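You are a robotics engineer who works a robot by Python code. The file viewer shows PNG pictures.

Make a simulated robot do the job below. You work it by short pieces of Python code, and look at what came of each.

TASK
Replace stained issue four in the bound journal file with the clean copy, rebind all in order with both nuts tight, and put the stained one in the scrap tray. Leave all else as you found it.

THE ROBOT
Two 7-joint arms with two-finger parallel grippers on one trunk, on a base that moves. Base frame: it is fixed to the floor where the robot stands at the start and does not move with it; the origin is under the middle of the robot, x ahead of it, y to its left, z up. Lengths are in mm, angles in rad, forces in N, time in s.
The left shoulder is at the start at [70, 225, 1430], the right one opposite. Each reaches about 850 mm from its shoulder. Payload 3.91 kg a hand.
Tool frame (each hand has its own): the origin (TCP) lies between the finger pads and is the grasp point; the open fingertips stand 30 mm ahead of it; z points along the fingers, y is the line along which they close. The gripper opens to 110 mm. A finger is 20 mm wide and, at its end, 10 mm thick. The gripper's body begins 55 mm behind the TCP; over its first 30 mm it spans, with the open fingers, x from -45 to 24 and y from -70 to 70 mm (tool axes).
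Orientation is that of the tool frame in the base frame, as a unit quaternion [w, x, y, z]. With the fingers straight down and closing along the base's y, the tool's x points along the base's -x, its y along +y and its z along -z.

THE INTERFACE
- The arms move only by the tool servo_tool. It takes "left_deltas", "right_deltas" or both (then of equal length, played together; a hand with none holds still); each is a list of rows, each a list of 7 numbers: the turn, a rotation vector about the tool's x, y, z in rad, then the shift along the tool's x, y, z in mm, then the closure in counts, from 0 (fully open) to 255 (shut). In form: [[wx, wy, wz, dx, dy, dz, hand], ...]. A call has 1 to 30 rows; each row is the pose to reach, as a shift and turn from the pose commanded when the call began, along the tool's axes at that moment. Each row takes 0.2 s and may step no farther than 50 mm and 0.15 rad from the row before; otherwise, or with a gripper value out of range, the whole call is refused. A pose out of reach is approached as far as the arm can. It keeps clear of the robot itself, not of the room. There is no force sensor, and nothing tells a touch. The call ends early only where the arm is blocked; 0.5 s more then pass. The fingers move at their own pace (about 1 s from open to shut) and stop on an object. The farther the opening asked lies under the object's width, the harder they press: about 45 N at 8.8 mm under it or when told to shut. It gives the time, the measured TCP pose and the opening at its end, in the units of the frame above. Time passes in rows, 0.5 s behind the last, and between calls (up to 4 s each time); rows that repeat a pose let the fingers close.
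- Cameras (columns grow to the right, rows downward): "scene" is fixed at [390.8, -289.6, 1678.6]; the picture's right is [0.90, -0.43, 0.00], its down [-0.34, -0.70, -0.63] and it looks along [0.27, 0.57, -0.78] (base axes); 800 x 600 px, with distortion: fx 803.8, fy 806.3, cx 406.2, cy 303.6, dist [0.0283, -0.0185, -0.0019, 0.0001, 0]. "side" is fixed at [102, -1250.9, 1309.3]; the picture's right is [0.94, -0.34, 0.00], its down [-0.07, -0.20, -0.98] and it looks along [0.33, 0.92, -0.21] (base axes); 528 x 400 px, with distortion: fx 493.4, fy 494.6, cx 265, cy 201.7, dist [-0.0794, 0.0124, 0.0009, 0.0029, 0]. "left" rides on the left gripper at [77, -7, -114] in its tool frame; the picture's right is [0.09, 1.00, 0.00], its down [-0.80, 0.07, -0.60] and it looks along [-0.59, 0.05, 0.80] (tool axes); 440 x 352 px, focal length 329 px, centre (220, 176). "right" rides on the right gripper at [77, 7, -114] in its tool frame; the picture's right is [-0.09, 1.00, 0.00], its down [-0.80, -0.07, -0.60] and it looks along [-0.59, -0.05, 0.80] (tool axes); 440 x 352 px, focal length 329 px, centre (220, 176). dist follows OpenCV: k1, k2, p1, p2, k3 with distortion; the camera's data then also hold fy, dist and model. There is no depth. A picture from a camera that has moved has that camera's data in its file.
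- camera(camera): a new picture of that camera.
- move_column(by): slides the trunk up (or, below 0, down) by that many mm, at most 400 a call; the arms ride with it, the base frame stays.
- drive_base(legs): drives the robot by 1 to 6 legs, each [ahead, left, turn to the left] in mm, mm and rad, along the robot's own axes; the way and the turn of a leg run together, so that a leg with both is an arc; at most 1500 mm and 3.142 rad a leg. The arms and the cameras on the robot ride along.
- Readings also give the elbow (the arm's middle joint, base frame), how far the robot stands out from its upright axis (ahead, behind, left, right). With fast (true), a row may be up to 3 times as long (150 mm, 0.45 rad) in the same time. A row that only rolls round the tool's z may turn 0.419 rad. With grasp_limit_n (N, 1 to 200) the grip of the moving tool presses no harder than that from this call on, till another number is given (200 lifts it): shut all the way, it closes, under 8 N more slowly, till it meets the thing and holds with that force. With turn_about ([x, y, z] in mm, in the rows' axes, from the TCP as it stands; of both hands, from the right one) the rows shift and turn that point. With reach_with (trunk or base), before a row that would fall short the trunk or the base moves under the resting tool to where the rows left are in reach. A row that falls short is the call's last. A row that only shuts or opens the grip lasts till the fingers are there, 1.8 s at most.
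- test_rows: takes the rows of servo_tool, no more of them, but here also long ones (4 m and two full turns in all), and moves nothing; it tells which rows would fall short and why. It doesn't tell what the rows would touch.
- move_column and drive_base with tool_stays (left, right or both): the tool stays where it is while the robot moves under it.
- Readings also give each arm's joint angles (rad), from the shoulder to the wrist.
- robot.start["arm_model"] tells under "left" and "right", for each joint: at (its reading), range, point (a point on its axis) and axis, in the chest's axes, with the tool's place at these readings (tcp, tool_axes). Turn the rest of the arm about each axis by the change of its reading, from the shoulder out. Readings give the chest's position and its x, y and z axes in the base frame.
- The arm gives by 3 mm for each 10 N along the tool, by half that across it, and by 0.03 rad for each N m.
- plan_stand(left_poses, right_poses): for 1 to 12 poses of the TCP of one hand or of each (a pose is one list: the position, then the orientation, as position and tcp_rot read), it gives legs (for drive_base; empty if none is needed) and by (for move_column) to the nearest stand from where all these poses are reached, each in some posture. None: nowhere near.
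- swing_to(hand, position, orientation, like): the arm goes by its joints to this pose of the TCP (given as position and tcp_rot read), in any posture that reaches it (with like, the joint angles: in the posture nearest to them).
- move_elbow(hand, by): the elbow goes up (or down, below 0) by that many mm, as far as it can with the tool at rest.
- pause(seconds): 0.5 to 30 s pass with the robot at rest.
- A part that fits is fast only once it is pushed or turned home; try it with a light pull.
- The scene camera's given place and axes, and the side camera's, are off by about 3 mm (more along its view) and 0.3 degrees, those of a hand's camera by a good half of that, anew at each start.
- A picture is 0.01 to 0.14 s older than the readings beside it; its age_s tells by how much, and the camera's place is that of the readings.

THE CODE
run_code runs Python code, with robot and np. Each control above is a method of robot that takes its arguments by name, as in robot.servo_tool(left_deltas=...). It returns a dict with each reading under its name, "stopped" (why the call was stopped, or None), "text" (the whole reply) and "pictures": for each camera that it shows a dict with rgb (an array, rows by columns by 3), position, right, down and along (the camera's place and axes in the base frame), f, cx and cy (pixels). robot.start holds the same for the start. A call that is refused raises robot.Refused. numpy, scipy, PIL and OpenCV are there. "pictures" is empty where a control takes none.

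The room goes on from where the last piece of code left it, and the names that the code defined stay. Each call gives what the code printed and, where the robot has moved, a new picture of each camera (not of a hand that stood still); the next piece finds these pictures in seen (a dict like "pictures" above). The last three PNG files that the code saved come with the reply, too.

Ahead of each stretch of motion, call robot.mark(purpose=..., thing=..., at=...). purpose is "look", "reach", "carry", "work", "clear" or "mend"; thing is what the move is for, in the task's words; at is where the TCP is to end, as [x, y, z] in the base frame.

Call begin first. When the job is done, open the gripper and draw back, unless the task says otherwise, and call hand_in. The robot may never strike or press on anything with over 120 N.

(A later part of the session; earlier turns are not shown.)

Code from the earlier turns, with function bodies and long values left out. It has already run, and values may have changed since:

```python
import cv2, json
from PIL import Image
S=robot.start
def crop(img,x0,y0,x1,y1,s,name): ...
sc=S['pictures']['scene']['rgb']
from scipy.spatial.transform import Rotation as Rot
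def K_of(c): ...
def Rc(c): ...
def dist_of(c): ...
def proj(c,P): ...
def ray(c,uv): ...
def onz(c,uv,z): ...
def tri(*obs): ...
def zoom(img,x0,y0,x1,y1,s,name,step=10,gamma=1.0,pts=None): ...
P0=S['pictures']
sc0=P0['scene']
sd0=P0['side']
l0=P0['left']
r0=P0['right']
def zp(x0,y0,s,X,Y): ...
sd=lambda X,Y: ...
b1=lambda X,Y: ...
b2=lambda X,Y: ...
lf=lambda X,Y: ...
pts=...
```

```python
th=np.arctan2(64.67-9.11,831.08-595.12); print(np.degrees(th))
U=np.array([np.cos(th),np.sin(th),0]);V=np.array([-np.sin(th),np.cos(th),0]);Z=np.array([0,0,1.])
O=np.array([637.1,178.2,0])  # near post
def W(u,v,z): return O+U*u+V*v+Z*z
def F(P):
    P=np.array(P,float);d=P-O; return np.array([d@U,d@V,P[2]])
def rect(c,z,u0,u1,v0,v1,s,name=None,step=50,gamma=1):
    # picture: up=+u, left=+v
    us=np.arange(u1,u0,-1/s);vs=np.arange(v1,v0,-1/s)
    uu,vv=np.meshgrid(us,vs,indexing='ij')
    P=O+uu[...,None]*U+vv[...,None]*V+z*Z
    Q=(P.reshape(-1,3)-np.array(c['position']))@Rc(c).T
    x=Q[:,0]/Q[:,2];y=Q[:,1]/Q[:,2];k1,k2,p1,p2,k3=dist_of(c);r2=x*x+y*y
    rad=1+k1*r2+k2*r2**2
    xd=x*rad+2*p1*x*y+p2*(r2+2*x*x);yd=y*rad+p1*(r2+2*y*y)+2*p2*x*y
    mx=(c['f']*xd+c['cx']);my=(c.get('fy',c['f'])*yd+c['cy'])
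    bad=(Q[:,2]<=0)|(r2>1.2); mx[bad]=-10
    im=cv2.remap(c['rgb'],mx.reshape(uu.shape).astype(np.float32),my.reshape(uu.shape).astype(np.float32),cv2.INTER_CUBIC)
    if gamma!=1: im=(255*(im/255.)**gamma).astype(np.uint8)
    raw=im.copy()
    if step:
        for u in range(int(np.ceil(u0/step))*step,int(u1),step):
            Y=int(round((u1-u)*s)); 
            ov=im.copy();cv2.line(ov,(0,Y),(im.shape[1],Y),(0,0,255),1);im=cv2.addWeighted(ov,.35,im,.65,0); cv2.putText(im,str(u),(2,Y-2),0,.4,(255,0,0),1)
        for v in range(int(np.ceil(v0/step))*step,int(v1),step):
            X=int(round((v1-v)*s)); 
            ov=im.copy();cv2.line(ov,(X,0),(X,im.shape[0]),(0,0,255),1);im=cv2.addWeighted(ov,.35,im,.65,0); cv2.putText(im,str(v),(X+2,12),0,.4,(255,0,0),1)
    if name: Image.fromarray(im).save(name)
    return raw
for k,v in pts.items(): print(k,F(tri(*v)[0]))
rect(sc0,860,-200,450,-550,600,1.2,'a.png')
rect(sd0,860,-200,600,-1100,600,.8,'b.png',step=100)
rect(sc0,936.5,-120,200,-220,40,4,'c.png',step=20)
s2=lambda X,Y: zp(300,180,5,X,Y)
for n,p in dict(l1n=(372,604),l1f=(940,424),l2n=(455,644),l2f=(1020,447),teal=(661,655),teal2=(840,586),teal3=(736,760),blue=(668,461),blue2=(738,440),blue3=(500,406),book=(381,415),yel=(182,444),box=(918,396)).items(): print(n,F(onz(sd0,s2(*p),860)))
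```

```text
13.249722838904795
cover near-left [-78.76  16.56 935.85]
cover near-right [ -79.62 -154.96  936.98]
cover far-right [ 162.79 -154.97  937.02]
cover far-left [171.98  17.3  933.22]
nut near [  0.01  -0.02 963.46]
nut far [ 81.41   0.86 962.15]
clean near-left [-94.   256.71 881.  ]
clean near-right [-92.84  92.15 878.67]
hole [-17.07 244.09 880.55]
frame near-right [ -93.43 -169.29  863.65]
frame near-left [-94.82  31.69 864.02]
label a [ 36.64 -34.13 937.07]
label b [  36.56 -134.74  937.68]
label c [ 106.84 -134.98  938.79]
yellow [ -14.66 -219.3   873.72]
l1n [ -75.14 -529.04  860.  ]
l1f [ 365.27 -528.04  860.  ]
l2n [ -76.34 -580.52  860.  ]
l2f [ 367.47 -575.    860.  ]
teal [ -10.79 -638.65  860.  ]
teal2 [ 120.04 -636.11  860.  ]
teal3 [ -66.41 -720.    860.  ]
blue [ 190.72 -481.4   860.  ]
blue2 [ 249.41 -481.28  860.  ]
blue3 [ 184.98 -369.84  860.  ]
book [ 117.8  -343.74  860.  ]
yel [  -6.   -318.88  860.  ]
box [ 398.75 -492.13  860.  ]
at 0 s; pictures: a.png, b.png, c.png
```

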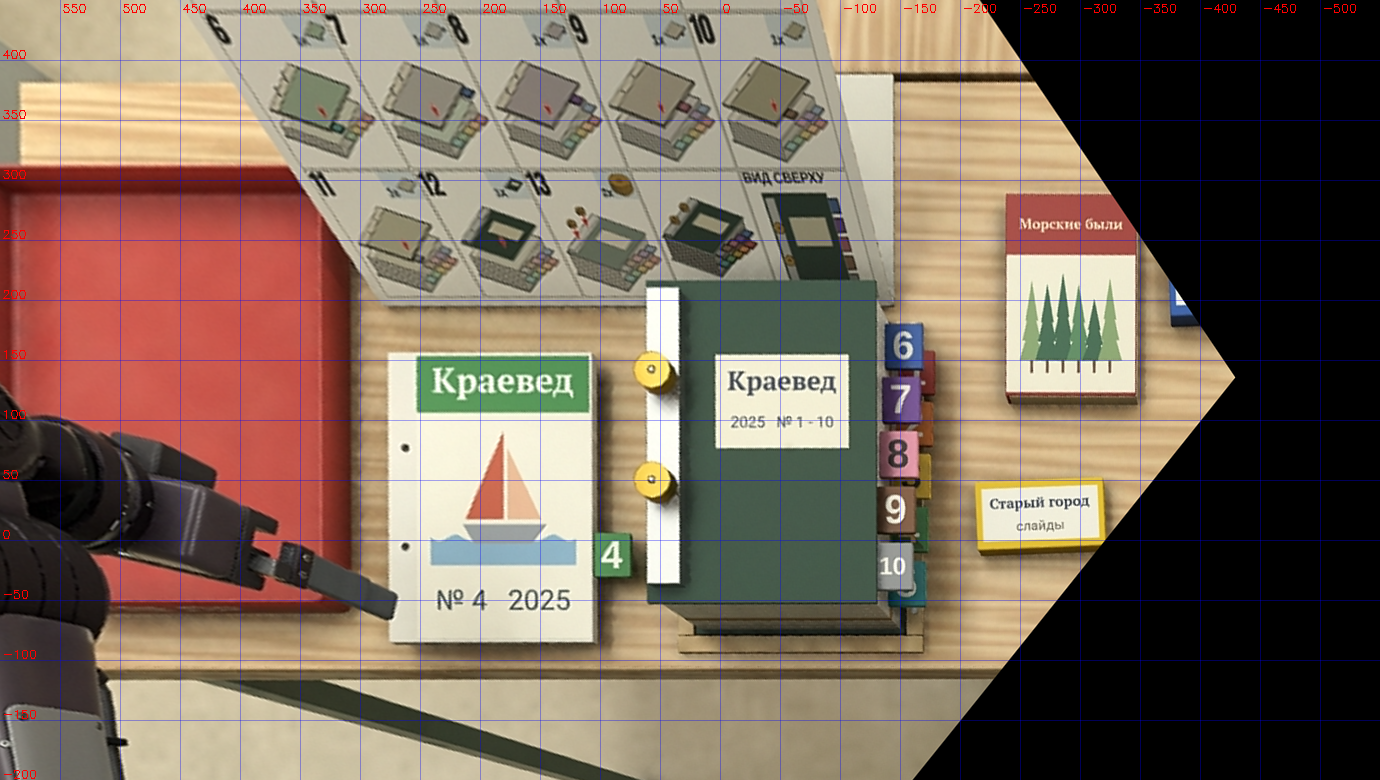

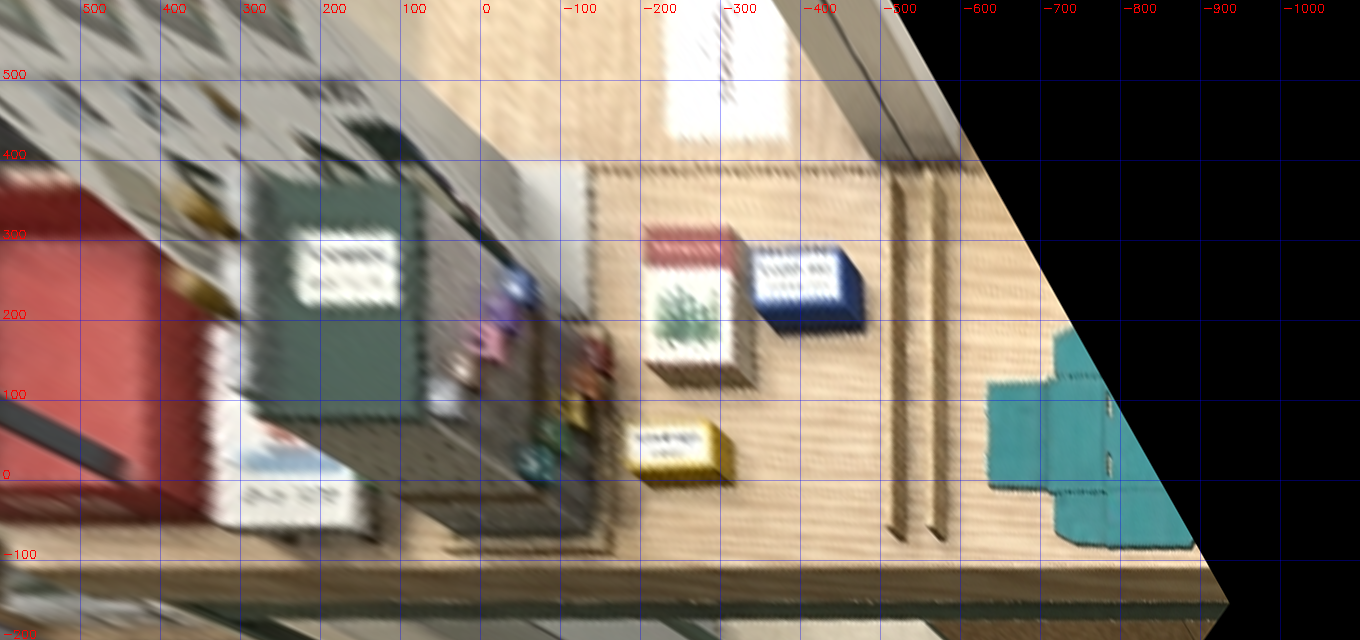

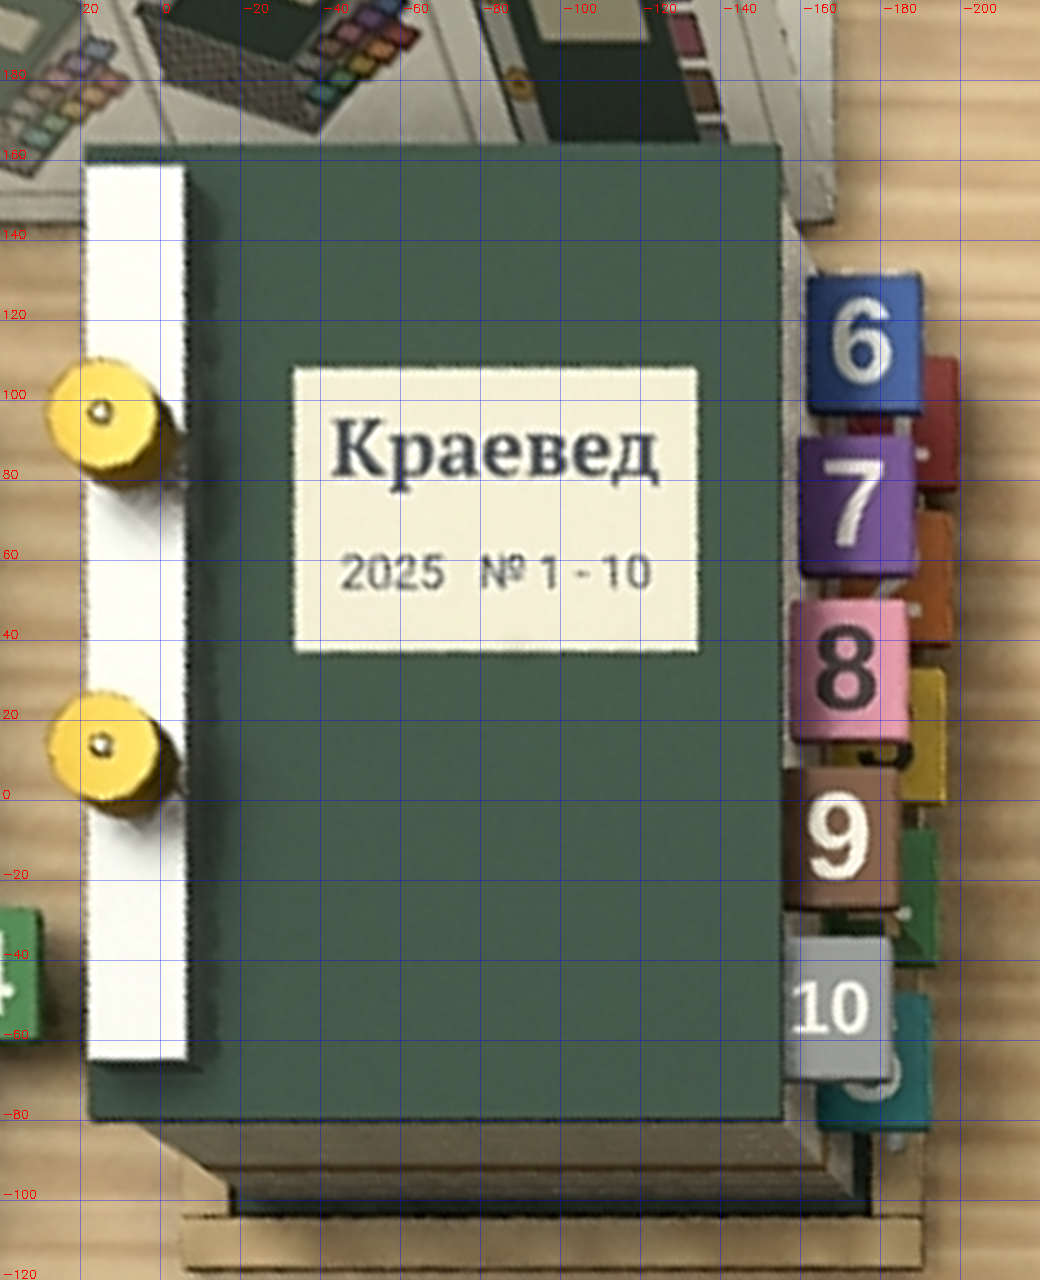

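```python
from scipy.optimize import least_squares
AM=S['arm_model']
def fk(side,q,full=False):
    m=AM[side];R=np.eye(3);t=np.zeros(3);ps=[]
    for i in range(7):
        a=np.array(m['axis'][i]);a=a/np.linalg.norm(a);p=np.array(m['point'][i])
        ps.append(R@p+t)
        Ri=Rot.from_rotvec(a*(q[i]-m['at'][i])).as_matrix()
        t=R@(p-Ri@p)+t;R=R@Ri
    T=R@np.array(m['tcp'])+t;A=R@np.array(m['tool_axes']).T
    return (T,A,ps) if full else (T,A)
def Rtool(yaw):
    # fingers down; yaw=0: tool x=-U, y=+V ; yaw about +Z
    a=th+yaw
    x=-np.array([np.cos(a),np.sin(a),0]);y=np.array([-np.sin(a),np.cos(a),0])
    return np.column_stack([x,y,-Z])
def ik(side,P,R,chestP,chestR,q0):
    rg=np.array(AM[side]['range'])
    Pl=chestR.T@(P-chestP);Rl=chestR.T@R
    mid=rg.mean(1);half=(rg[:,1]-rg[:,0])/2
    def f(q):
        T,A=fk(side,q)
        return np.r_[(T-Pl),300*Rot.from_matrix(A@Rl.T).as_rotvec(),0.3*((q-mid)/half)**3]
    r=least_squares(f,np.clip(q0,rg[:,0]+.01,rg[:,1]-.01),bounds=(rg[:,0],rg[:,1]))
    return r.x,np.linalg.norm(r.fun[:6]),np.min(np.minimum(r.x-rg[:,0],rg[:,1]-r.x))
Rb=Rot.from_rotvec(Z*th).as_matrix()
tg={'nutN':('right',0,0,985,0),'nutF':('right',82,0,985,0),'nutpark':('right',-60,-240,895,0),
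'tab10':('right',-45,-168,955,np.pi/2),'tab10up':('right',-45,-168,1010,np.pi/2),'tab6':('right',123,-168,925,np.pi/2),'tab6up':('right',123,-168,1010,np.pi/2),
'park10':('right',-78,-642,903,np.pi/2),'park6':('right',90,-642,930,np.pi/2),'clean':('right',-22,78,905,np.pi/2),'cleanup':('right',-22,78,1010,np.pi/2),
'Ltab4':('left',-3,-168,912,-np.pi/2),'Ltab4up':('left',-3,-168,1010,-np.pi/2),'Ltray':('left',50,350,895,-np.pi/2)}
for bu,bv,cz in [(-450,-75,1431),(-450,-75,1350),(-480,-75,1350),(-450,-75,1280)]:
    print(bu,bv,cz)
    for k,(s,u,v,z,yw) in tg.items():
        q,e,m=ik(s,W(u,v,z),Rtool(yw),W(bu+4,bv,cz),Rb,np.array(AM[s]['at']))
        T,A,ps=fk(s,q,True)
        print('  ',k,q,round(e,1),round(m,2),'elbow',F(W(bu+4,bv,cz)+Rb@ps[3]).round())
```

```text
-450 -75 1431
   nutN [ 0.29 -0.22 -0.67  1.31  0.13 -1.67  0.57] 0.0 0.18 elbow [-282. -224. 1158.]
   nutF [ 0.72 -0.28 -0.45  0.73 -0.88 -1.44  1.39] 0.0 0.12 elbow [-178. -209. 1228.]
   nutpark [-0.12  0.07 -0.1   1.62 -0.69 -1.48  0.79] 0.0 0.47 elbow [-394. -320. 1131.]
   tab10 [-0.04  0.05 -0.46  1.72  0.31 -1.67 -1.41] 0.0 0.34 elbow [-374. -308. 1131.]
   tab10up [ 0.    0.1  -0.5   1.85  0.34 -1.83 -1.4 ] 0.0 0.18 elbow [-361. -320. 1132.]
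   tab6 [ 0.68  0.   -0.37  0.72 -0.88 -1.27 -0.42] 0.0 0.41 elbow [-175. -295. 1211.]
   tab6up [ 0.48 -0.12 -0.21  1.19 -0.09 -1.69 -1.24] 0.0 0.28 elbow [-225. -260. 1177.]
   park10 [ 0.14  0.37  0.81  1.08 -0.86 -1.38 -1.58] 0.0 0.6 elbow [-328. -423. 1161.]
   park6 [ 0.81  0.5   0.38  0.29 -0.1  -1.21 -2.1 ] 0.0 0.25 elbow [-179. -452. 1266.]
   clean [ 0.55 -0.35 -0.8   0.71 -0.63 -1.28 -0.12] 0.0 0.06 elbow [-223. -186. 1202.]
   cleanup [ 0.36 -0.36 -0.76  1.19  0.03 -1.69 -0.78] 0.0 0.04 elbow [-269. -184. 1178.]
   Ltab4 [ 0.51 -0.2  -0.7   0.89 -0.86 -1.32 -0.02] 0.0 0.2 elbow [-224.   76. 1185.]
   Ltab4up [ 0.32 -0.24 -0.72  1.33  0.25 -1.73 -1.06] 0.0 0.16 elbow [-274.   64. 1163.]
   Ltray [ 0.35  0.34  0.31  0.94 -0.82 -1.3  -1.18] 0.0 0.64 elbow [-265.  254. 1175.]
-450 -75 1350
   nutN [ 0.39 -0.2  -0.78  1.46  0.43 -1.9   0.37] 0.0 0.11 elbow [-257. -229. 1086.]
   nutF [ 0.57 -0.33 -0.55  1.12  0.26 -1.78  0.38] 0.0 0.08 elbow [-214. -195. 1123.]
   nutpark [-0.13  0.13 -0.35  1.88  0.5  -1.73 -0.13] 0.0 0.27 elbow [-399. -334. 1052.]
   tab10 [ 0.03  0.1  -0.5   1.91  0.32 -1.9  -1.37] 0.0 0.1 elbow [-354. -322. 1051.]
   tab10up [ 0.01 -0.01 -0.38  2.01  0.   -2.01 -1.19] 10.3 0.0 elbow [-357. -292. 1051.]
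   tab6 [ 0.49 -0.12 -0.15  1.16 -0.35 -1.68 -1.03] 0.0 0.28 elbow [-221. -261. 1098.]
   tab6up [ 0.55 -0.09 -0.34  1.33  0.32 -1.9  -1.54] 0.0 0.11 elbow [-207. -268. 1106.]
   park10 [ 0.24  0.2   1.    1.38 -0.72 -1.72 -1.87] 0.0 0.29 elbow [-300. -378. 1071.]
   park6 [ 0.73  0.56  0.42  0.59 -0.78 -1.44 -1.47] 0.0 0.56 elbow [-200. -468. 1177.]
   clean [ 0.37 -0.35 -0.71  1.11 -0.21 -1.62 -0.58] 0.0 0.05 elbow [-266. -185. 1097.]
   cleanup [ 0.45 -0.36 -0.86  1.32  0.41 -1.9  -1.05] 0.0 0.04 elbow [-247. -182. 1109.]
   Ltab4 [ 0.31 -0.25 -0.69  1.29  0.12 -1.69 -0.97] 0.0 0.16 elbow [-278.   63. 1081.]
   Ltab4up [ 0.43 -0.23 -0.8   1.46  0.43 -1.95 -1.16] 0.0 0.05 elbow [-247.   67. 1094.]
   Ltray [ 0.34  0.15  0.55  1.27 -0.67 -1.66 -1.47] 0.0 0.35 elbow [-265.  204. 1079.]
-480 -75 1350
   nutN [ 0.45 -0.24 -0.71  1.34  0.43 -1.86  0.32] 0.0 0.14 elbow [-271. -216. 1098.]
   nutF [ 0.67 -0.36 -0.39  0.96 -0.15 -1.71  0.67] 0.0 0.04 elbow [-223. -188. 1144.]
   nutpark [-0.04  0.09 -0.33  1.78  0.48 -1.74 -0.15] 0.0 0.27 elbow [-402. -323. 1050.]
   tab10 [ 0.11  0.06 -0.48  1.81  0.33 -1.9  -1.42] 0.0 0.11 elbow [-360. -310. 1054.]
   tab10up [ 0.1  -0.04 -0.35  1.91  0.   -2.01 -1.22] 7.8 0.0 elbow [-359. -283. 1054.]
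   tab6 [ 0.73 -0.08 -0.12  0.82 -0.91 -1.54 -0.51] 0.0 0.32 elbow [-195. -274. 1142.]
   tab6up [ 0.64 -0.13 -0.28  1.18  0.27 -1.84 -1.53] 0.0 0.16 elbow [-216. -258. 1125.]
   park10 [ 0.29  0.26  0.92  1.28 -0.74 -1.69 -1.78] 0.0 0.32 elbow [-317. -394. 1080.]
   park6 [ 0.85  0.53  0.34  0.45 -0.39 -1.4  -1.81] 0.0 0.42 elbow [-206. -459. 1196.]
   clean [ 0.54 -0.39 -0.6   0.89 -0.67 -1.54 -0.21] 0.0 0.01 elbow [-256. -178. 1124.]
   cleanup [ 0.51 -0.4  -0.78  1.21  0.36 -1.86 -1.07] 0.0 0.0 elbow [-265. -171. 1121.]
   Ltab4 [ 0.39 -0.29 -0.58  1.17 -0.11 -1.65 -0.82] 0.0 0.12 elbow [-287.   54. 1093.]
   Ltab4up [ 0.49 -0.27 -0.74  1.35  0.44 -1.92 -1.22] 0.0 0.09 elbow [-262.   55. 1106.]
   Ltray [ 0.44  0.22  0.48  1.1  -0.76 -1.6  -1.34] 0.0 0.4 elbow [-270.  224. 1096.]
-450 -75 1280
   nutN [ 0.38 -0.29 -0.62  1.56 -0.   -2.01  0.67] 13.6 0.0 elbow [-259. -206. 1022.]
   nutF [ 0.67 -0.31 -0.63  1.2   0.47 -1.96  0.24] 0.0 0.05 elbow [-192. -198. 1070.]
   nutpark [-0.08  0.16 -0.33  2.04  0.36 -1.93  0.01] 0.0 0.07 elbow [-386. -343.  982.]
   tab10 [ 0.01 -0.   -0.38  2.04  0.   -2.01 -1.19] 20.3 0.0 elbow [-357. -292.  980.]
   tab10up [ 0.01 -0.   -0.38  2.13  0.   -2.01 -1.19] 56.8 0.0 elbow [-357. -292.  980.]
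   tab6 [ 0.53 -0.09 -0.33  1.31  0.31 -1.86 -1.54] 0.0 0.14 elbow [-211. -266. 1034.]
   tab6up [ 0.6  -0.15 -0.21  1.41 -0.   -2.01 -1.31] 13.7 0.0 elbow [-195. -252. 1048.]
   park10 [ 0.29  0.17  0.98  1.57 -0.47 -1.91 -2.11] 0.0 0.1 elbow [-285. -369. 1003.]
   park6 [ 0.74  0.48  0.61  0.83 -0.79 -1.72 -1.53] 0.0 0.28 elbow [-192. -449. 1098.]
   clean [ 0.4  -0.36 -0.83  1.27  0.31 -1.81 -0.99] 0.0 0.04 elbow [-259. -182. 1032.]
   cleanup [ 0.48 -0.4  -0.78  1.42  0.19 -2.01 -0.88] 14.4 0.0 elbow [-241. -171. 1048.]
   Ltab4 [ 0.39 -0.23 -0.79  1.42  0.41 -1.88 -1.16] 0.0 0.13 elbow [-257.   67. 1019.]
   Ltab4up [ 0.41 -0.33 -0.63  1.55  0.   -2.01 -0.87] 26.4 0.0 elbow [-253.   42. 1030.]
   Ltray [ 0.34  0.11  0.49  1.48 -0.24 -1.85 -1.84] 0.0 0.16 elbow [-263.  193. 1007.]
at 0 s; pictures: none, as the robot has not moved
```

```python
zoom(sc0['rgb'],170,90,300,290,6,'a.png',gamma=.6)
zoom(sd0['rgb'],0,0,528,400,2.5 if False else 2,'b.png',gamma=.6,step=50)
zoom(sc0['rgb'],335,290,505,375,8,'c.png',gamma=.9)
for n,uv in dict(cab=(327,139),cab2=(335,150),cab3=(345,160)).items():
    print(n,[F(onz(r0,uv,z)) for z in (0,100)])
print(F(onz(sd0,(192,399),0)),F(onz(sd0,(268,372),0)),F(onz(sc0,(246,458),0)))
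```

```text
cab [array([393.5 ,  33.55,   0.  ]), array([326.96,  16.57, 100.  ])]
cab2 [array([457.96,  58.6 ,   0.  ]), array([385.98,  39.51, 100.  ])]
cab3 [array([522.9 ,  93.58,   0.  ]), array([445.44,  71.53, 100.  ])]
[-67.97 536.08   0.  ] [341.4  541.44   0.  ] [-74.83 531.69   0.  ]
at 0 s; pictures: a.png, b.png, c.png
```

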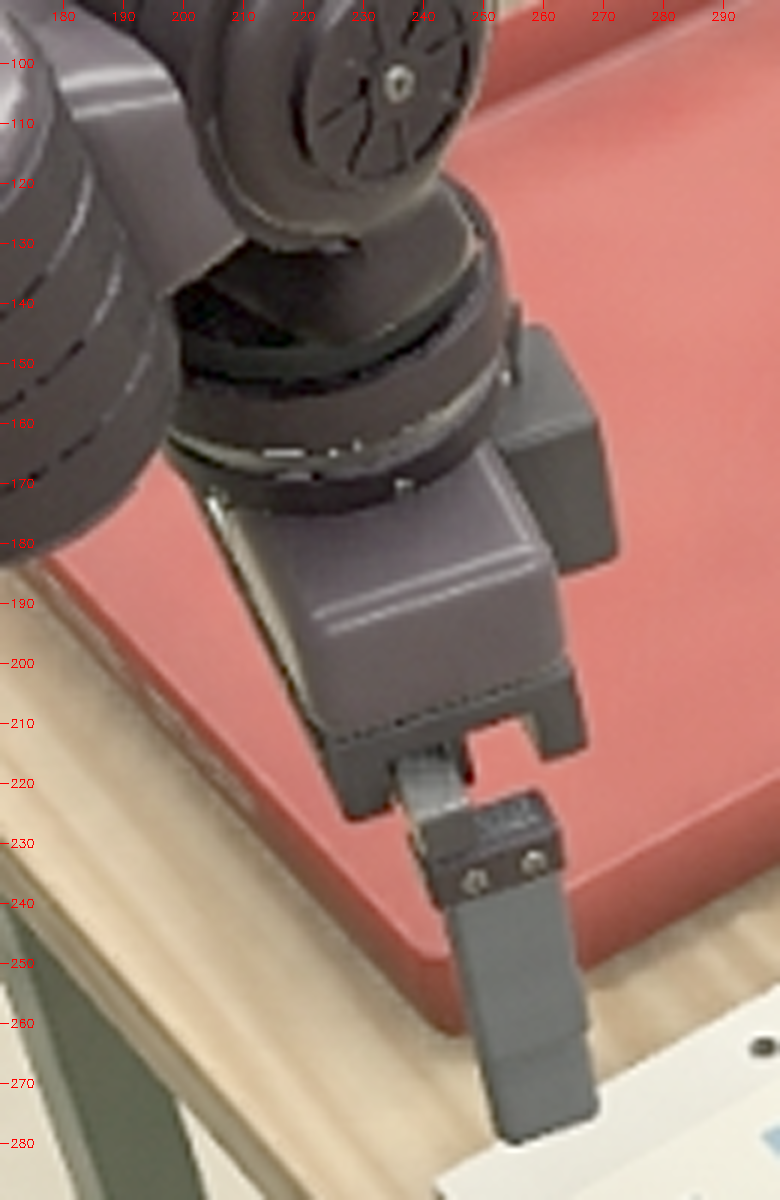

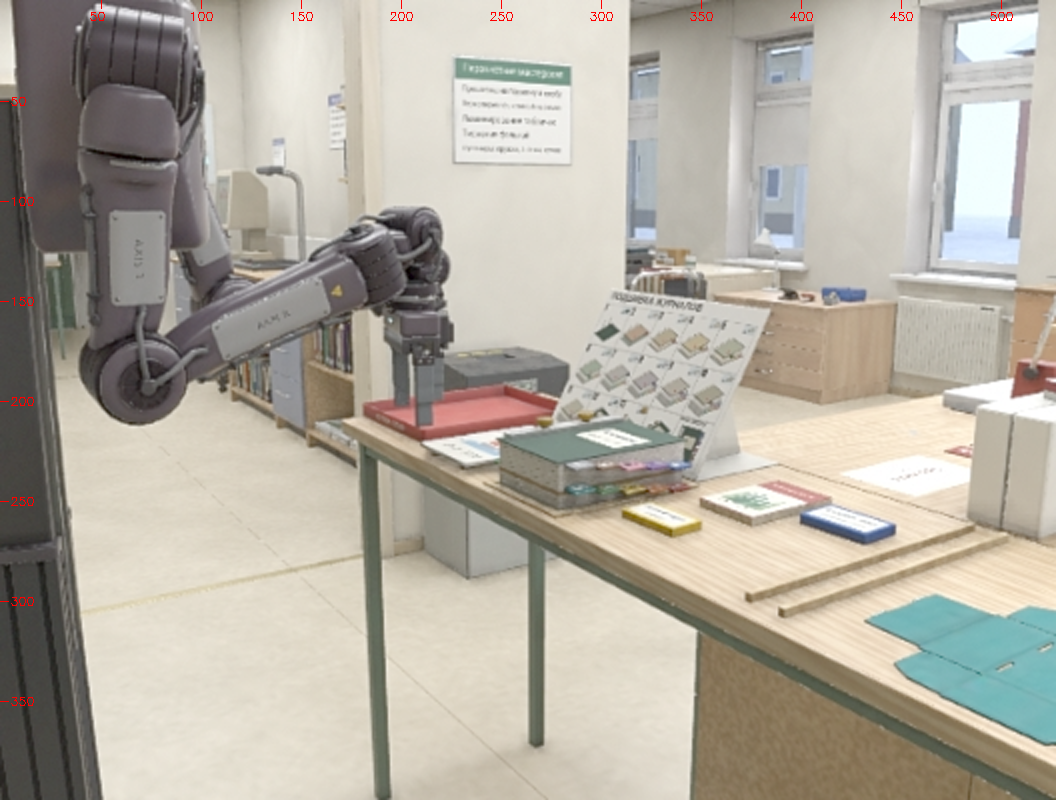

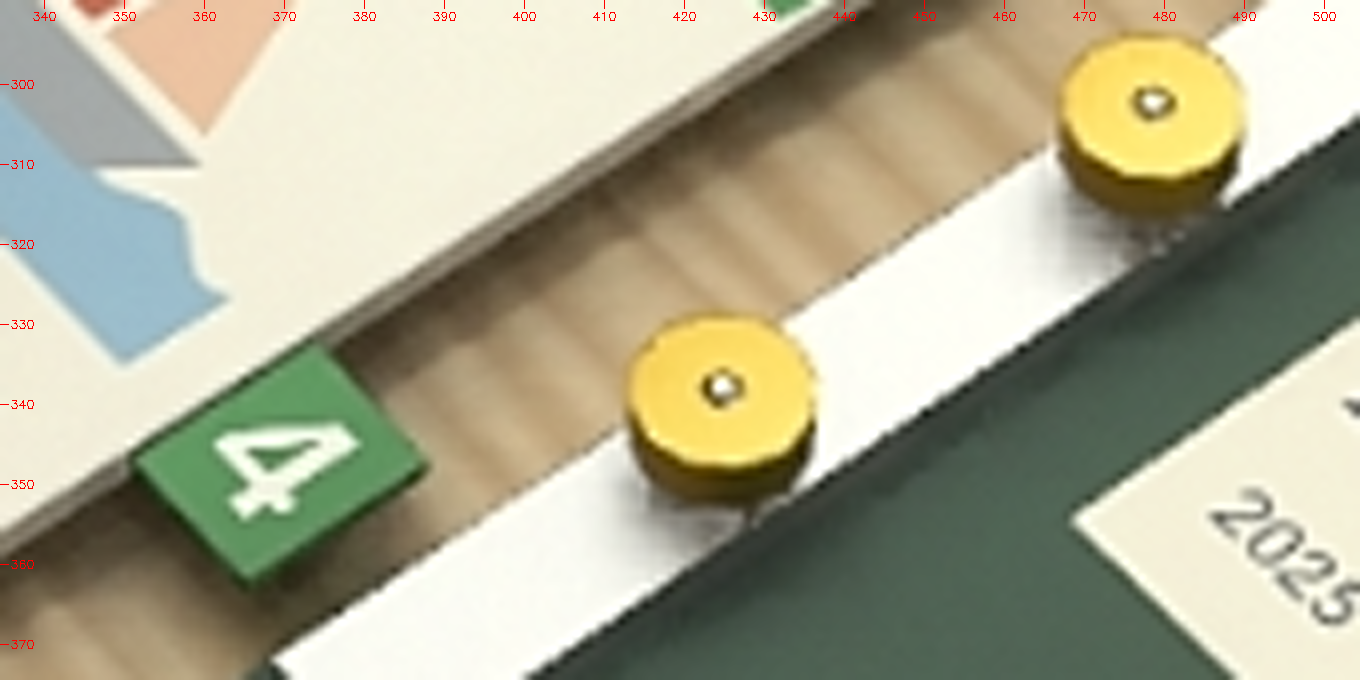

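```python
ST={'r':S}
def upd(r):
    ST['r']=r
    if r.get('stopped'): print('STOPPED:',r['stopped'])
    return r
def pose(side):
    r=ST['r'];q=r[side+'_tcp_rot']
    return np.array(r[side+'_position'],float),Rot.from_quat([q[1],q[2],q[3],q[0]]).as_matrix()
def yaw_tilt(R):
    x=-R[:,0];yw=np.arctan2(x@V,x@U)
    return yw,np.array([R[:,2]@U,R[:,2]@V])
def show(*sides):
    r=ST['r']
    for s in sides or ('left','right'):
        P,R=pose(s);yw,tl=yaw_tilt(R)
        print(s,'t=%.1f'%r['time'],F(P),'yaw %.2f'%np.degrees(yw),'tilt',np.degrees(tl),'w',r[s+'_gripper_width'],'q',r[s+'_joint angles'],'chestz',r['chest position'][2])
def cnt(w): return float(np.clip(255*(1-w/110.),0,255))
G={'left':0.,'right':0.}
def plan(side,wps,start=None,acc=0.55):
    """wps: dicts P,R,g,v(mm/row),b(blend mm),wr(rad/row) -> samples, eased at both ends"""
    P0,R0=start if start is not None else pose(side)
    Ps=[P0];Rs=[R0];gs=[G[side]];vs=[];bs=[0];wrs=[]
    for w in wps:
        Ps.append(np.array(w.get('P',Ps[-1]),float));Rs.append(w.get('R',Rs[-1]));gs.append(w.get('g',gs[-1]));vs.append(w.get('v',42));bs.append(w.get('b',0));wrs.append(w.get('wr',.13))
    n=len(wps);rv=[wps[i].get('rv',Rot.from_matrix(Rs[i].T@Rs[i+1]).as_rotvec()) for i in range(n)]
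    L=[np.linalg.norm(Ps[i+1]-Ps[i]) for i in range(n)]
    def Pat(s):
        for k in range(1,n):
            if bs[k]>0 and L[k-1]>1e-6 and L[k]>1e-6:
                a=min(bs[k]/L[k-1],.5 if k>1 else .9);b=min(bs[k]/L[k],.5 if k<n-1 else .9)
                if k-a<=s<=k+b:
                    t=(s-(k-a))/a*.5 if s<k else .5+(s-k)/b*.5
                    A=Ps[k]+(Ps[k-1]-Ps[k])*a;B=Ps[k]+(Ps[k+1]-Ps[k])*b
                    return (1-t)**2*A+2*t*(1-t)*Ps[k]+t*t*B
        i=min(int(s),n-1);return Ps[i]+(Ps[i+1]-Ps[i])*(s-i)
    ss=np.linspace(0,n,n*200+1);PP=np.array([Pat(s) for s in ss]);d=np.linalg.norm(np.diff(PP,axis=0),axis=1)
    seg=np.minimum((ss[:-1]+1e-9).astype(int),n-1)
    dr=np.array([np.linalg.norm(rv[i])/200 for i in seg])
    de=np.maximum(np.maximum(d,dr*42/np.array(wrs)[seg]),1e-6)   # equivalent mm
    vmax=np.where(d>1e-9,np.minimum(np.array(vs)[seg]*de/np.maximum(d,1e-9),42),42.)
    v=np.r_[vmax,0.];v[0]=0;a=acc*42
    for i in range(1,len(v)): v[i]=min(v[i],np.sqrt(v[i-1]**2+2*a*de[i-1]))
    for i in range(len(v)-2,-1,-1): v[i]=min(v[i],np.sqrt(v[i+1]**2+2*a*de[i]))
    t=np.r_[0,np.cumsum(de/np.maximum((v[:-1]+v[1:])/2,1e-3))]
    N=max(1,int(np.ceil(t[-1])));out=[]
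    for k in range(1,N+1):
        s=np.interp(t[-1]*k/N,t,ss);i=min(int(s),n-1);f=s-i
        out.append((Pat(s),Rs[i]@Rot.from_rotvec(rv[i]*f).as_matrix(),gs[i+1] if wps[i].get('gstep',True) else gs[i]+(gs[i+1]-gs[i])*f))
    return out
def rows_of(samp,P0,R0):
    rows=[];prev=np.zeros(3)
    for P,R,g in samp:
        w=Rot.from_matrix(R0.T@R).as_rotvec();n=np.linalg.norm(w)
        if n>1e-6:
            alt=w-w/n*2*np.pi
            if np.linalg.norm(alt-prev)<np.linalg.norm(w-prev): w=alt
        prev=w
        rows.append([float(x) for x in np.r_[w,R0.T@(P-P0),g]])
    return rows
def play(left=None,right=None,**kw):
    sm={k:list(v) for k,v in (('left',left),('right',right)) if v}
    N=max(len(v) for v in sm.values())
    for k in sm: sm[k]+= [sm[k][-1]]*(N-len(sm[k]))
    base={k:pose(k) for k in sm}
    nc=int(np.ceil(N/30));ed=[int(round(N*i/nc)) for i in range(nc+1)]
    for a,b in zip(ed[:-1],ed[1:]):
        args={k+'_deltas':rows_of(sm[k][a:b],*base[k]) for k in sm}
        r=upd(robot.servo_tool(**args,**kw))
        for k in sm: base[k]=sm[k][b-1][:2];G[k]=sm[k][b-1][2]
        if r.get('stopped'): print(r['text']);break
    return r
def test(side,samp):
    rows=rows_of(samp,*pose(side))
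    if len(rows)>30: rows=[rows[int(i)] for i in np.linspace(0,len(rows)-1,30).round()]
    r=robot.test_rows(**{side+'_deltas':rows});print(r['text'])
def grip(side,c,n=1,**kw):
    G[side]=float(c)
    return upd(robot.servo_tool(**{side+'_deltas':[[0,0,0,0,0,0,float(c)]]*n},**kw))
def cam(n): return robot.camera(camera=n)['pictures'][n]
def mark(p,t,P): robot.mark(purpose=p,thing=t,at=[float(x) for x in P])
mark('reach','near nut',W(-64,-154,1070))
r=upd(robot.drive_base(legs=[[233,-18,0.234]]))
print(r['text']);show()
x,y,h=r['robot x, y, heading'];print(F([x,y,0]),h-th)
```

```text
time: 2.7
left_position: [632.9, 506.7, 996.7]
left_tcp_rot: [0.0, -0.114, 0.993, -0.001]
left_gripper_width: 109.9
left_joint angles: [0.262, 0.11, 0.337, 1.457, 0.094, -1.74, -0.447]
left_elbow: [333.5, 305.4, 1145.5]
right_position: [607.8, 11.5, 1071.5]
right_tcp_rot: [-0.001, -0.113, 0.994, -0.001]
right_gripper_width: 109.7
right_joint angles: [-0.141, -0.105, -0.314, 2.094, -0.342, -2.012, 0.611]
right_elbow: [320.1, -164.3, 1131.4]
trunk travel left (down, up): [-925.0, 15.0]
robot x, y, heading: [233.8, 11.4, 0.229]
stands out: [552.0, 265.0, 466.0, 284.0]
chest position: [237.2, 10.6, 1430.4]
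chest axes: [[0.9741, 0.2259, -0.0035], [-0.2259, 0.9742, -0.0011], [0.0031, 0.0019, 1.0]]
left t=2.7 [ 71.2  320.72 996.7 ] yaw -0.15 tilt [-0.01 -0.11] w 109.9 q [0.262, 0.11, 0.337, 1.457, 0.094, -1.74, -0.447] chestz 1430.4
right t=2.7 [ -66.73 -155.55 1071.5 ] yaw -0.28 tilt [-0.13 -0.1 ] w 109.7 q [-0.141, -0.105, -0.314, 2.094, -0.342, -2.012, 0.611] chestz 1430.4
[-430.79  -69.93    0.  ] -0.0022512885155788753
at 3 s; pictures: scene, right, left, side
```

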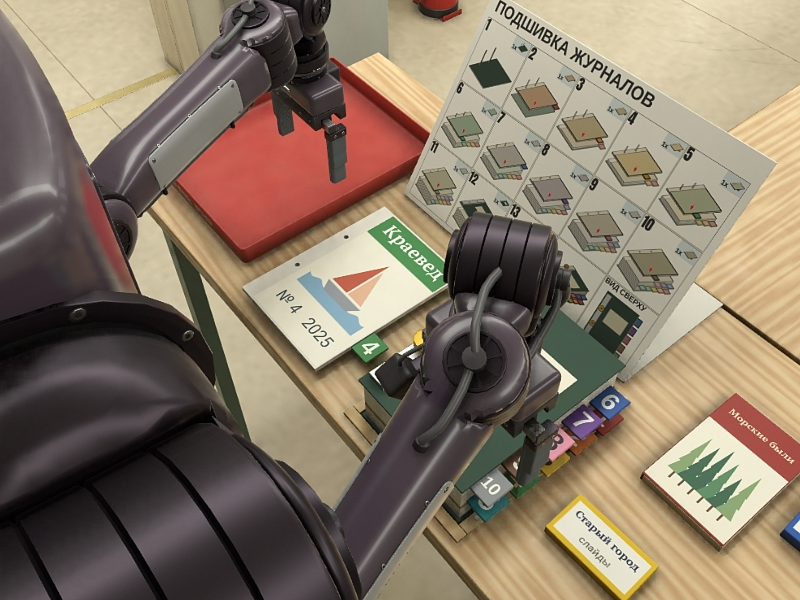

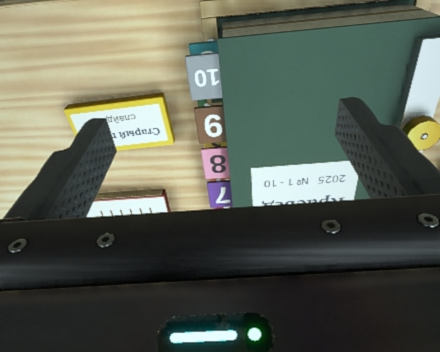

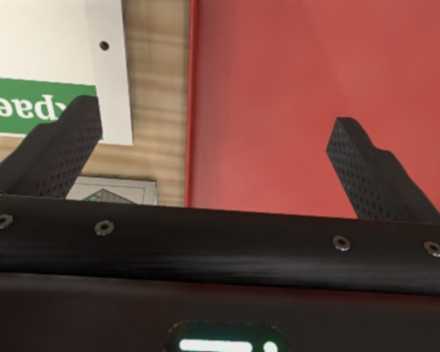

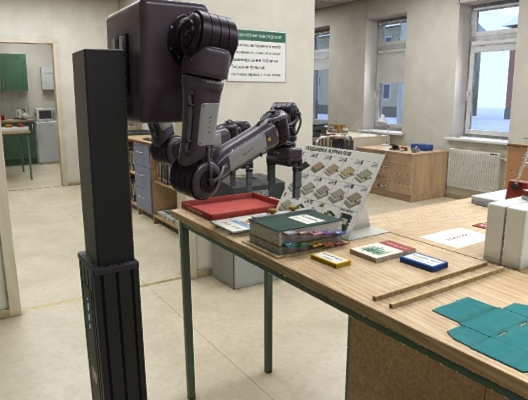

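```python
PICS={}
def keep(tag):
    for k,v in seen.items():
        d=dict(v)
        if k in('left','right'): d['tcp']=pose(k);d['w']=ST['r'][k+'_gripper_width']
        PICS[tag+'_'+k]=d
keep('a')
r1=PICS['a_right'];l1=PICS['a_left']
def tips(c):
    P,R=c['tcp'];w=c['w']/2
    return proj(c,[P+R@np.array([x,y,30]) for x in(-10,10) for y in(-w,w)])
cov=[W(-79.5,17,936.5),W(-79.5,-155,936.5),W(0,0,963),W(36.6,-34,937),W(36.6,-134.7,937)]
zoom(r1['rgb'],170,0,440,215,5,'a.png',pts=np.r_[proj(r1,cov),tips(r1)],gamma=.8)
zoom(r1['rgb'],40,60,240,225,5,'b.png',pts=tips(r1),gamma=.6)
zoom(l1['rgb'],0,0,440,230,3,'c.png',pts=np.r_[tips(l1),proj(l1,[W(65,244,880),W(141,257,880)])],gamma=.7,step=20)
for c in (r1,l1):
    P,R=c['tcp'];print(R.T@(c['position']-P),R.T@c['right'],R.T@c['along'])
```

```text
[  76.48    6.99 -113.84] [-0.09  1.   -0.  ] [-0.59 -0.05  0.8 ]
[  77.33   -5.04 -114.67] [0.09 1.   0.  ] [-0.59  0.05  0.81]
at 3 s; pictures: a.png, b.png, c.png
```

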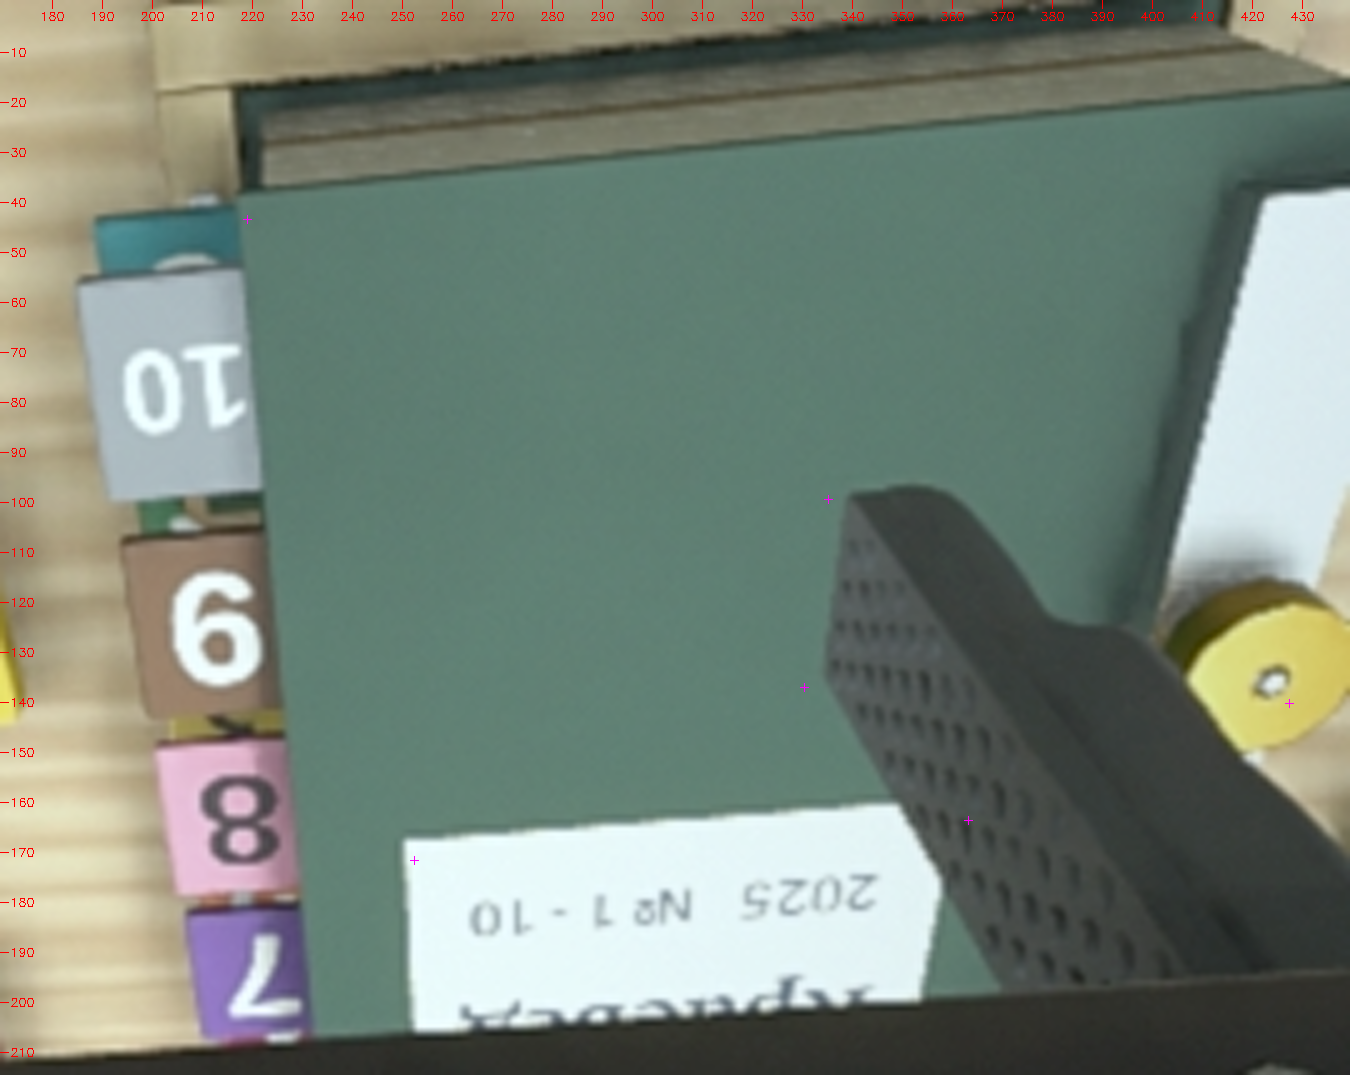

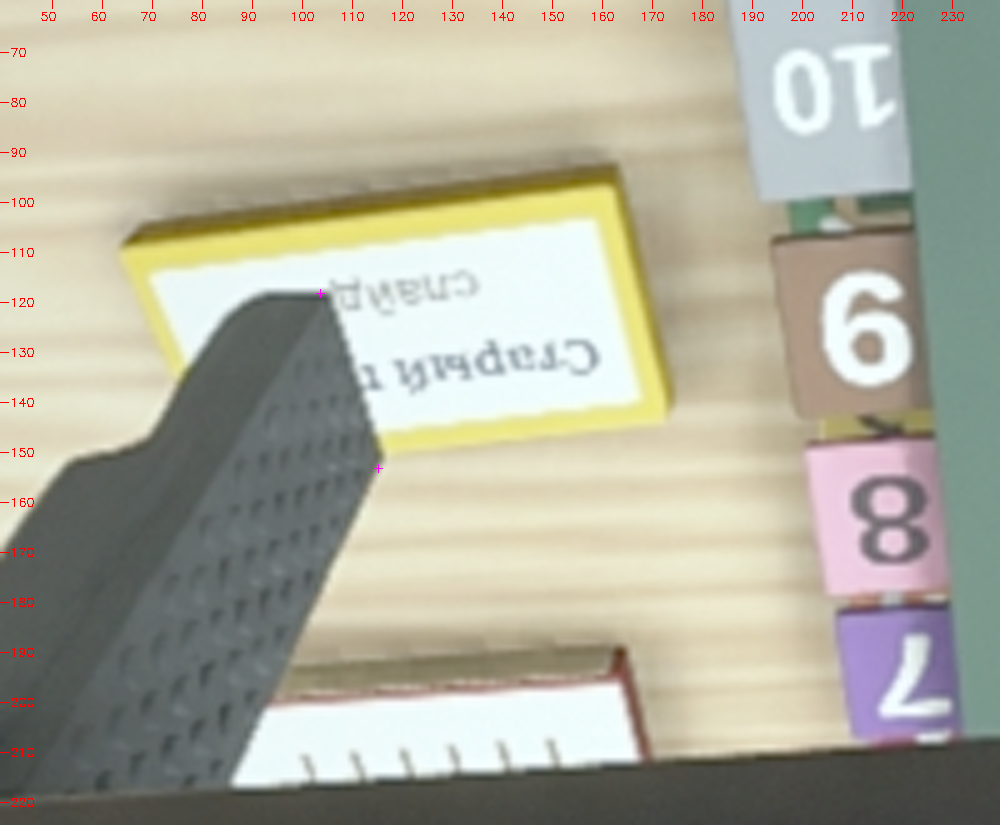

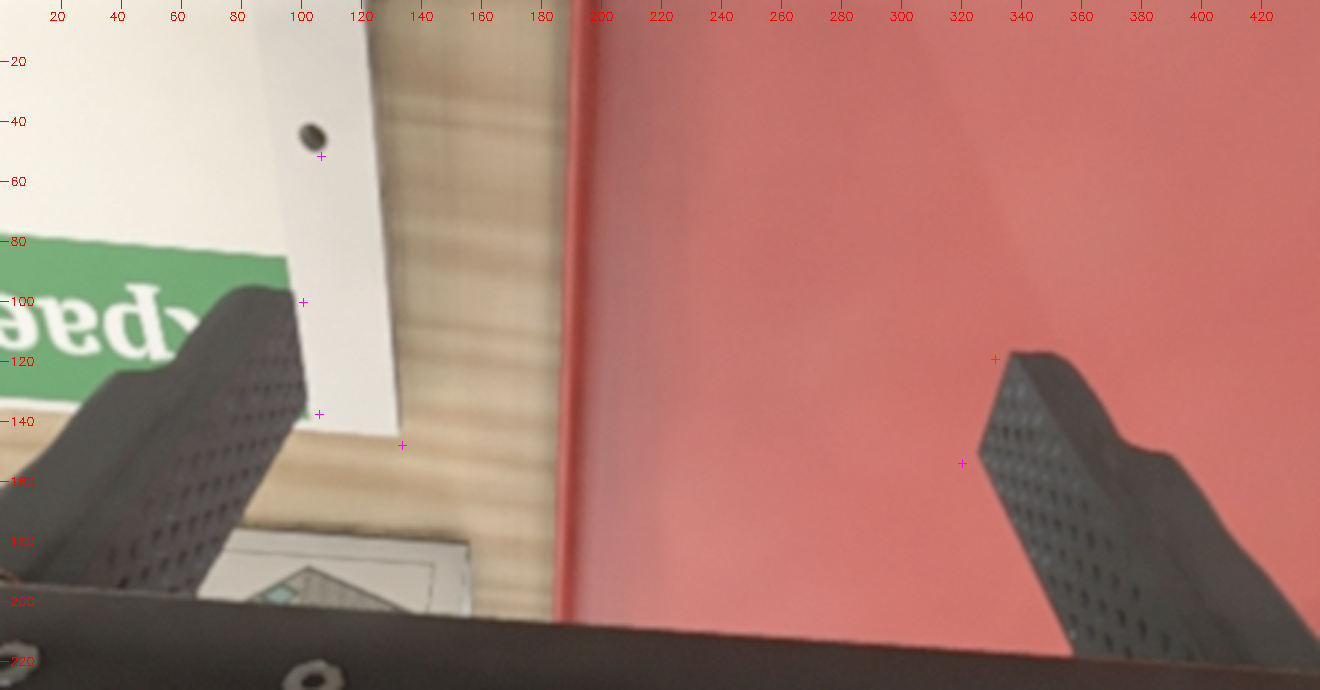

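```python
CMD={'right':(pose('right')[0],Rtool(np.radians(-0.2))),'left':(pose('left')[0],Rtool(np.radians(-0.15)))}
LOG=[]
_plan=plan
def plan(side,wps,start=None,**k): return _plan(side,wps,start=start if start is not None else CMD[side],**k)
def play(left=None,right=None,**kw):
    sm={k:list(v) for k,v in (('left',left),('right',right)) if v}
    N=max(len(v) for v in sm.values())
    for k in sm: sm[k]+= [sm[k][-1]]*(N-len(sm[k]))
    nc=int(np.ceil(N/30));ed=[int(round(N*i/nc)) for i in range(nc+1)]
    for a,b in zip(ed[:-1],ed[1:]):
        args={k+'_deltas':rows_of(sm[k][a:b],*CMD[k]) for k in sm}
        r=upd(robot.servo_tool(**args,**kw))
        for k in sm: CMD[k]=sm[k][b-1][:2];G[k]=sm[k][b-1][2]
        LOG.append((r['time'],{k:(CMD[k],pose(k)) for k in CMD},{k:v for k,v in r.items() if k not in('pictures','text')}))
        if r.get('stopped'): print(r['text']);raise RuntimeError('stopped')
    return r
def test(side,samp):
    rows=rows_of(samp,*CMD[side])
    if len(rows)>30: rows=[rows[int(i)] for i in np.linspace(0,len(rows)-1,30).round()]
    r=robot.test_rows(**{side+'_deltas':rows});print(r['text'])
def grip(side,c,n=1,**kw): return play(**{side:[(CMD[side][0],CMD[side][1],float(c))]*n},**kw)
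def show(*sides):
    r=ST['r']
    for s in sides or ('left','right'):
        P,R=pose(s);yw,tl=yaw_tilt(R);Pc,Rc_=CMD[s]
        e=Rot.from_matrix(R@Rc_.T).as_rotvec();d=P-Pc
        print(s,'t=%.1f'%r['time'],F(P),'yaw %.2f'%np.degrees(yw),'| err',np.array([d@U,d@V,d[2]]),'mrad',1000*np.array([e@U,e@V,e[2]]),'w',r[s+'_gripper_width'],'q',r[s+'_joint angles'],'cz',r['chest position'][2])
def keep(tag):
    for k,v in seen.items():
        d=dict(v)
        if k in('left','right'): d['tcp']=pose(k);d['cmd']=CMD[k];d['w']=ST['r'][k+'_gripper_width']
        PICS[tag+'_'+k]=d
def snap(k,tag):
    d=dict(cam(k))
    if k in('left','right'): d['tcp']=pose(k);d['cmd']=CMD[k];d['w']=ST['r'][k+'_gripper_width']
    PICS[tag+'_'+k]=d;return d
for k in('right','left'): PICS['a_'+k]['cmd']=CMD[k]
D=np.radians
sp=plan('right',[dict(P=W(-2,-1,1022),R=Rtool(D(-100)),g=cnt(48),wr=.14)])
print(len(sp));test('right',sp)
mark('reach','near nut',W(-2,-1,1022))
play(right=sp);show()
```

```text
15
right hand would fall short: row 13, 15 (row 13: the arm would meet the robot's body; short by 7.0 mm and 0.07 rad; another posture of the arm reaches the last pose; with reach_with the robot looks for a place from which the rows are in reach)
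left t=6.1 [ 70.86 320.59 996.5 ] yaw -0.16 | err [-0.34 -0.13 -0.2 ] mrad [-1.99  0.23 -0.25] w 109.9 q [0.26, 0.11, 0.337, 1.459, 0.094, -1.742, -0.447] cz 1430.4
right t=6.1 [ -11.82  -20.95 1028.4 ] yaw -88.39 | err [ -9.82 -19.95   6.4 ] mrad [ -4.45  -0.53 202.69] w 47.6 q [0.234, -0.113, -0.756, 1.583, 0.279, -1.843, 2.026] cz 1430.4
at 6 s; pictures: scene, right, side
```

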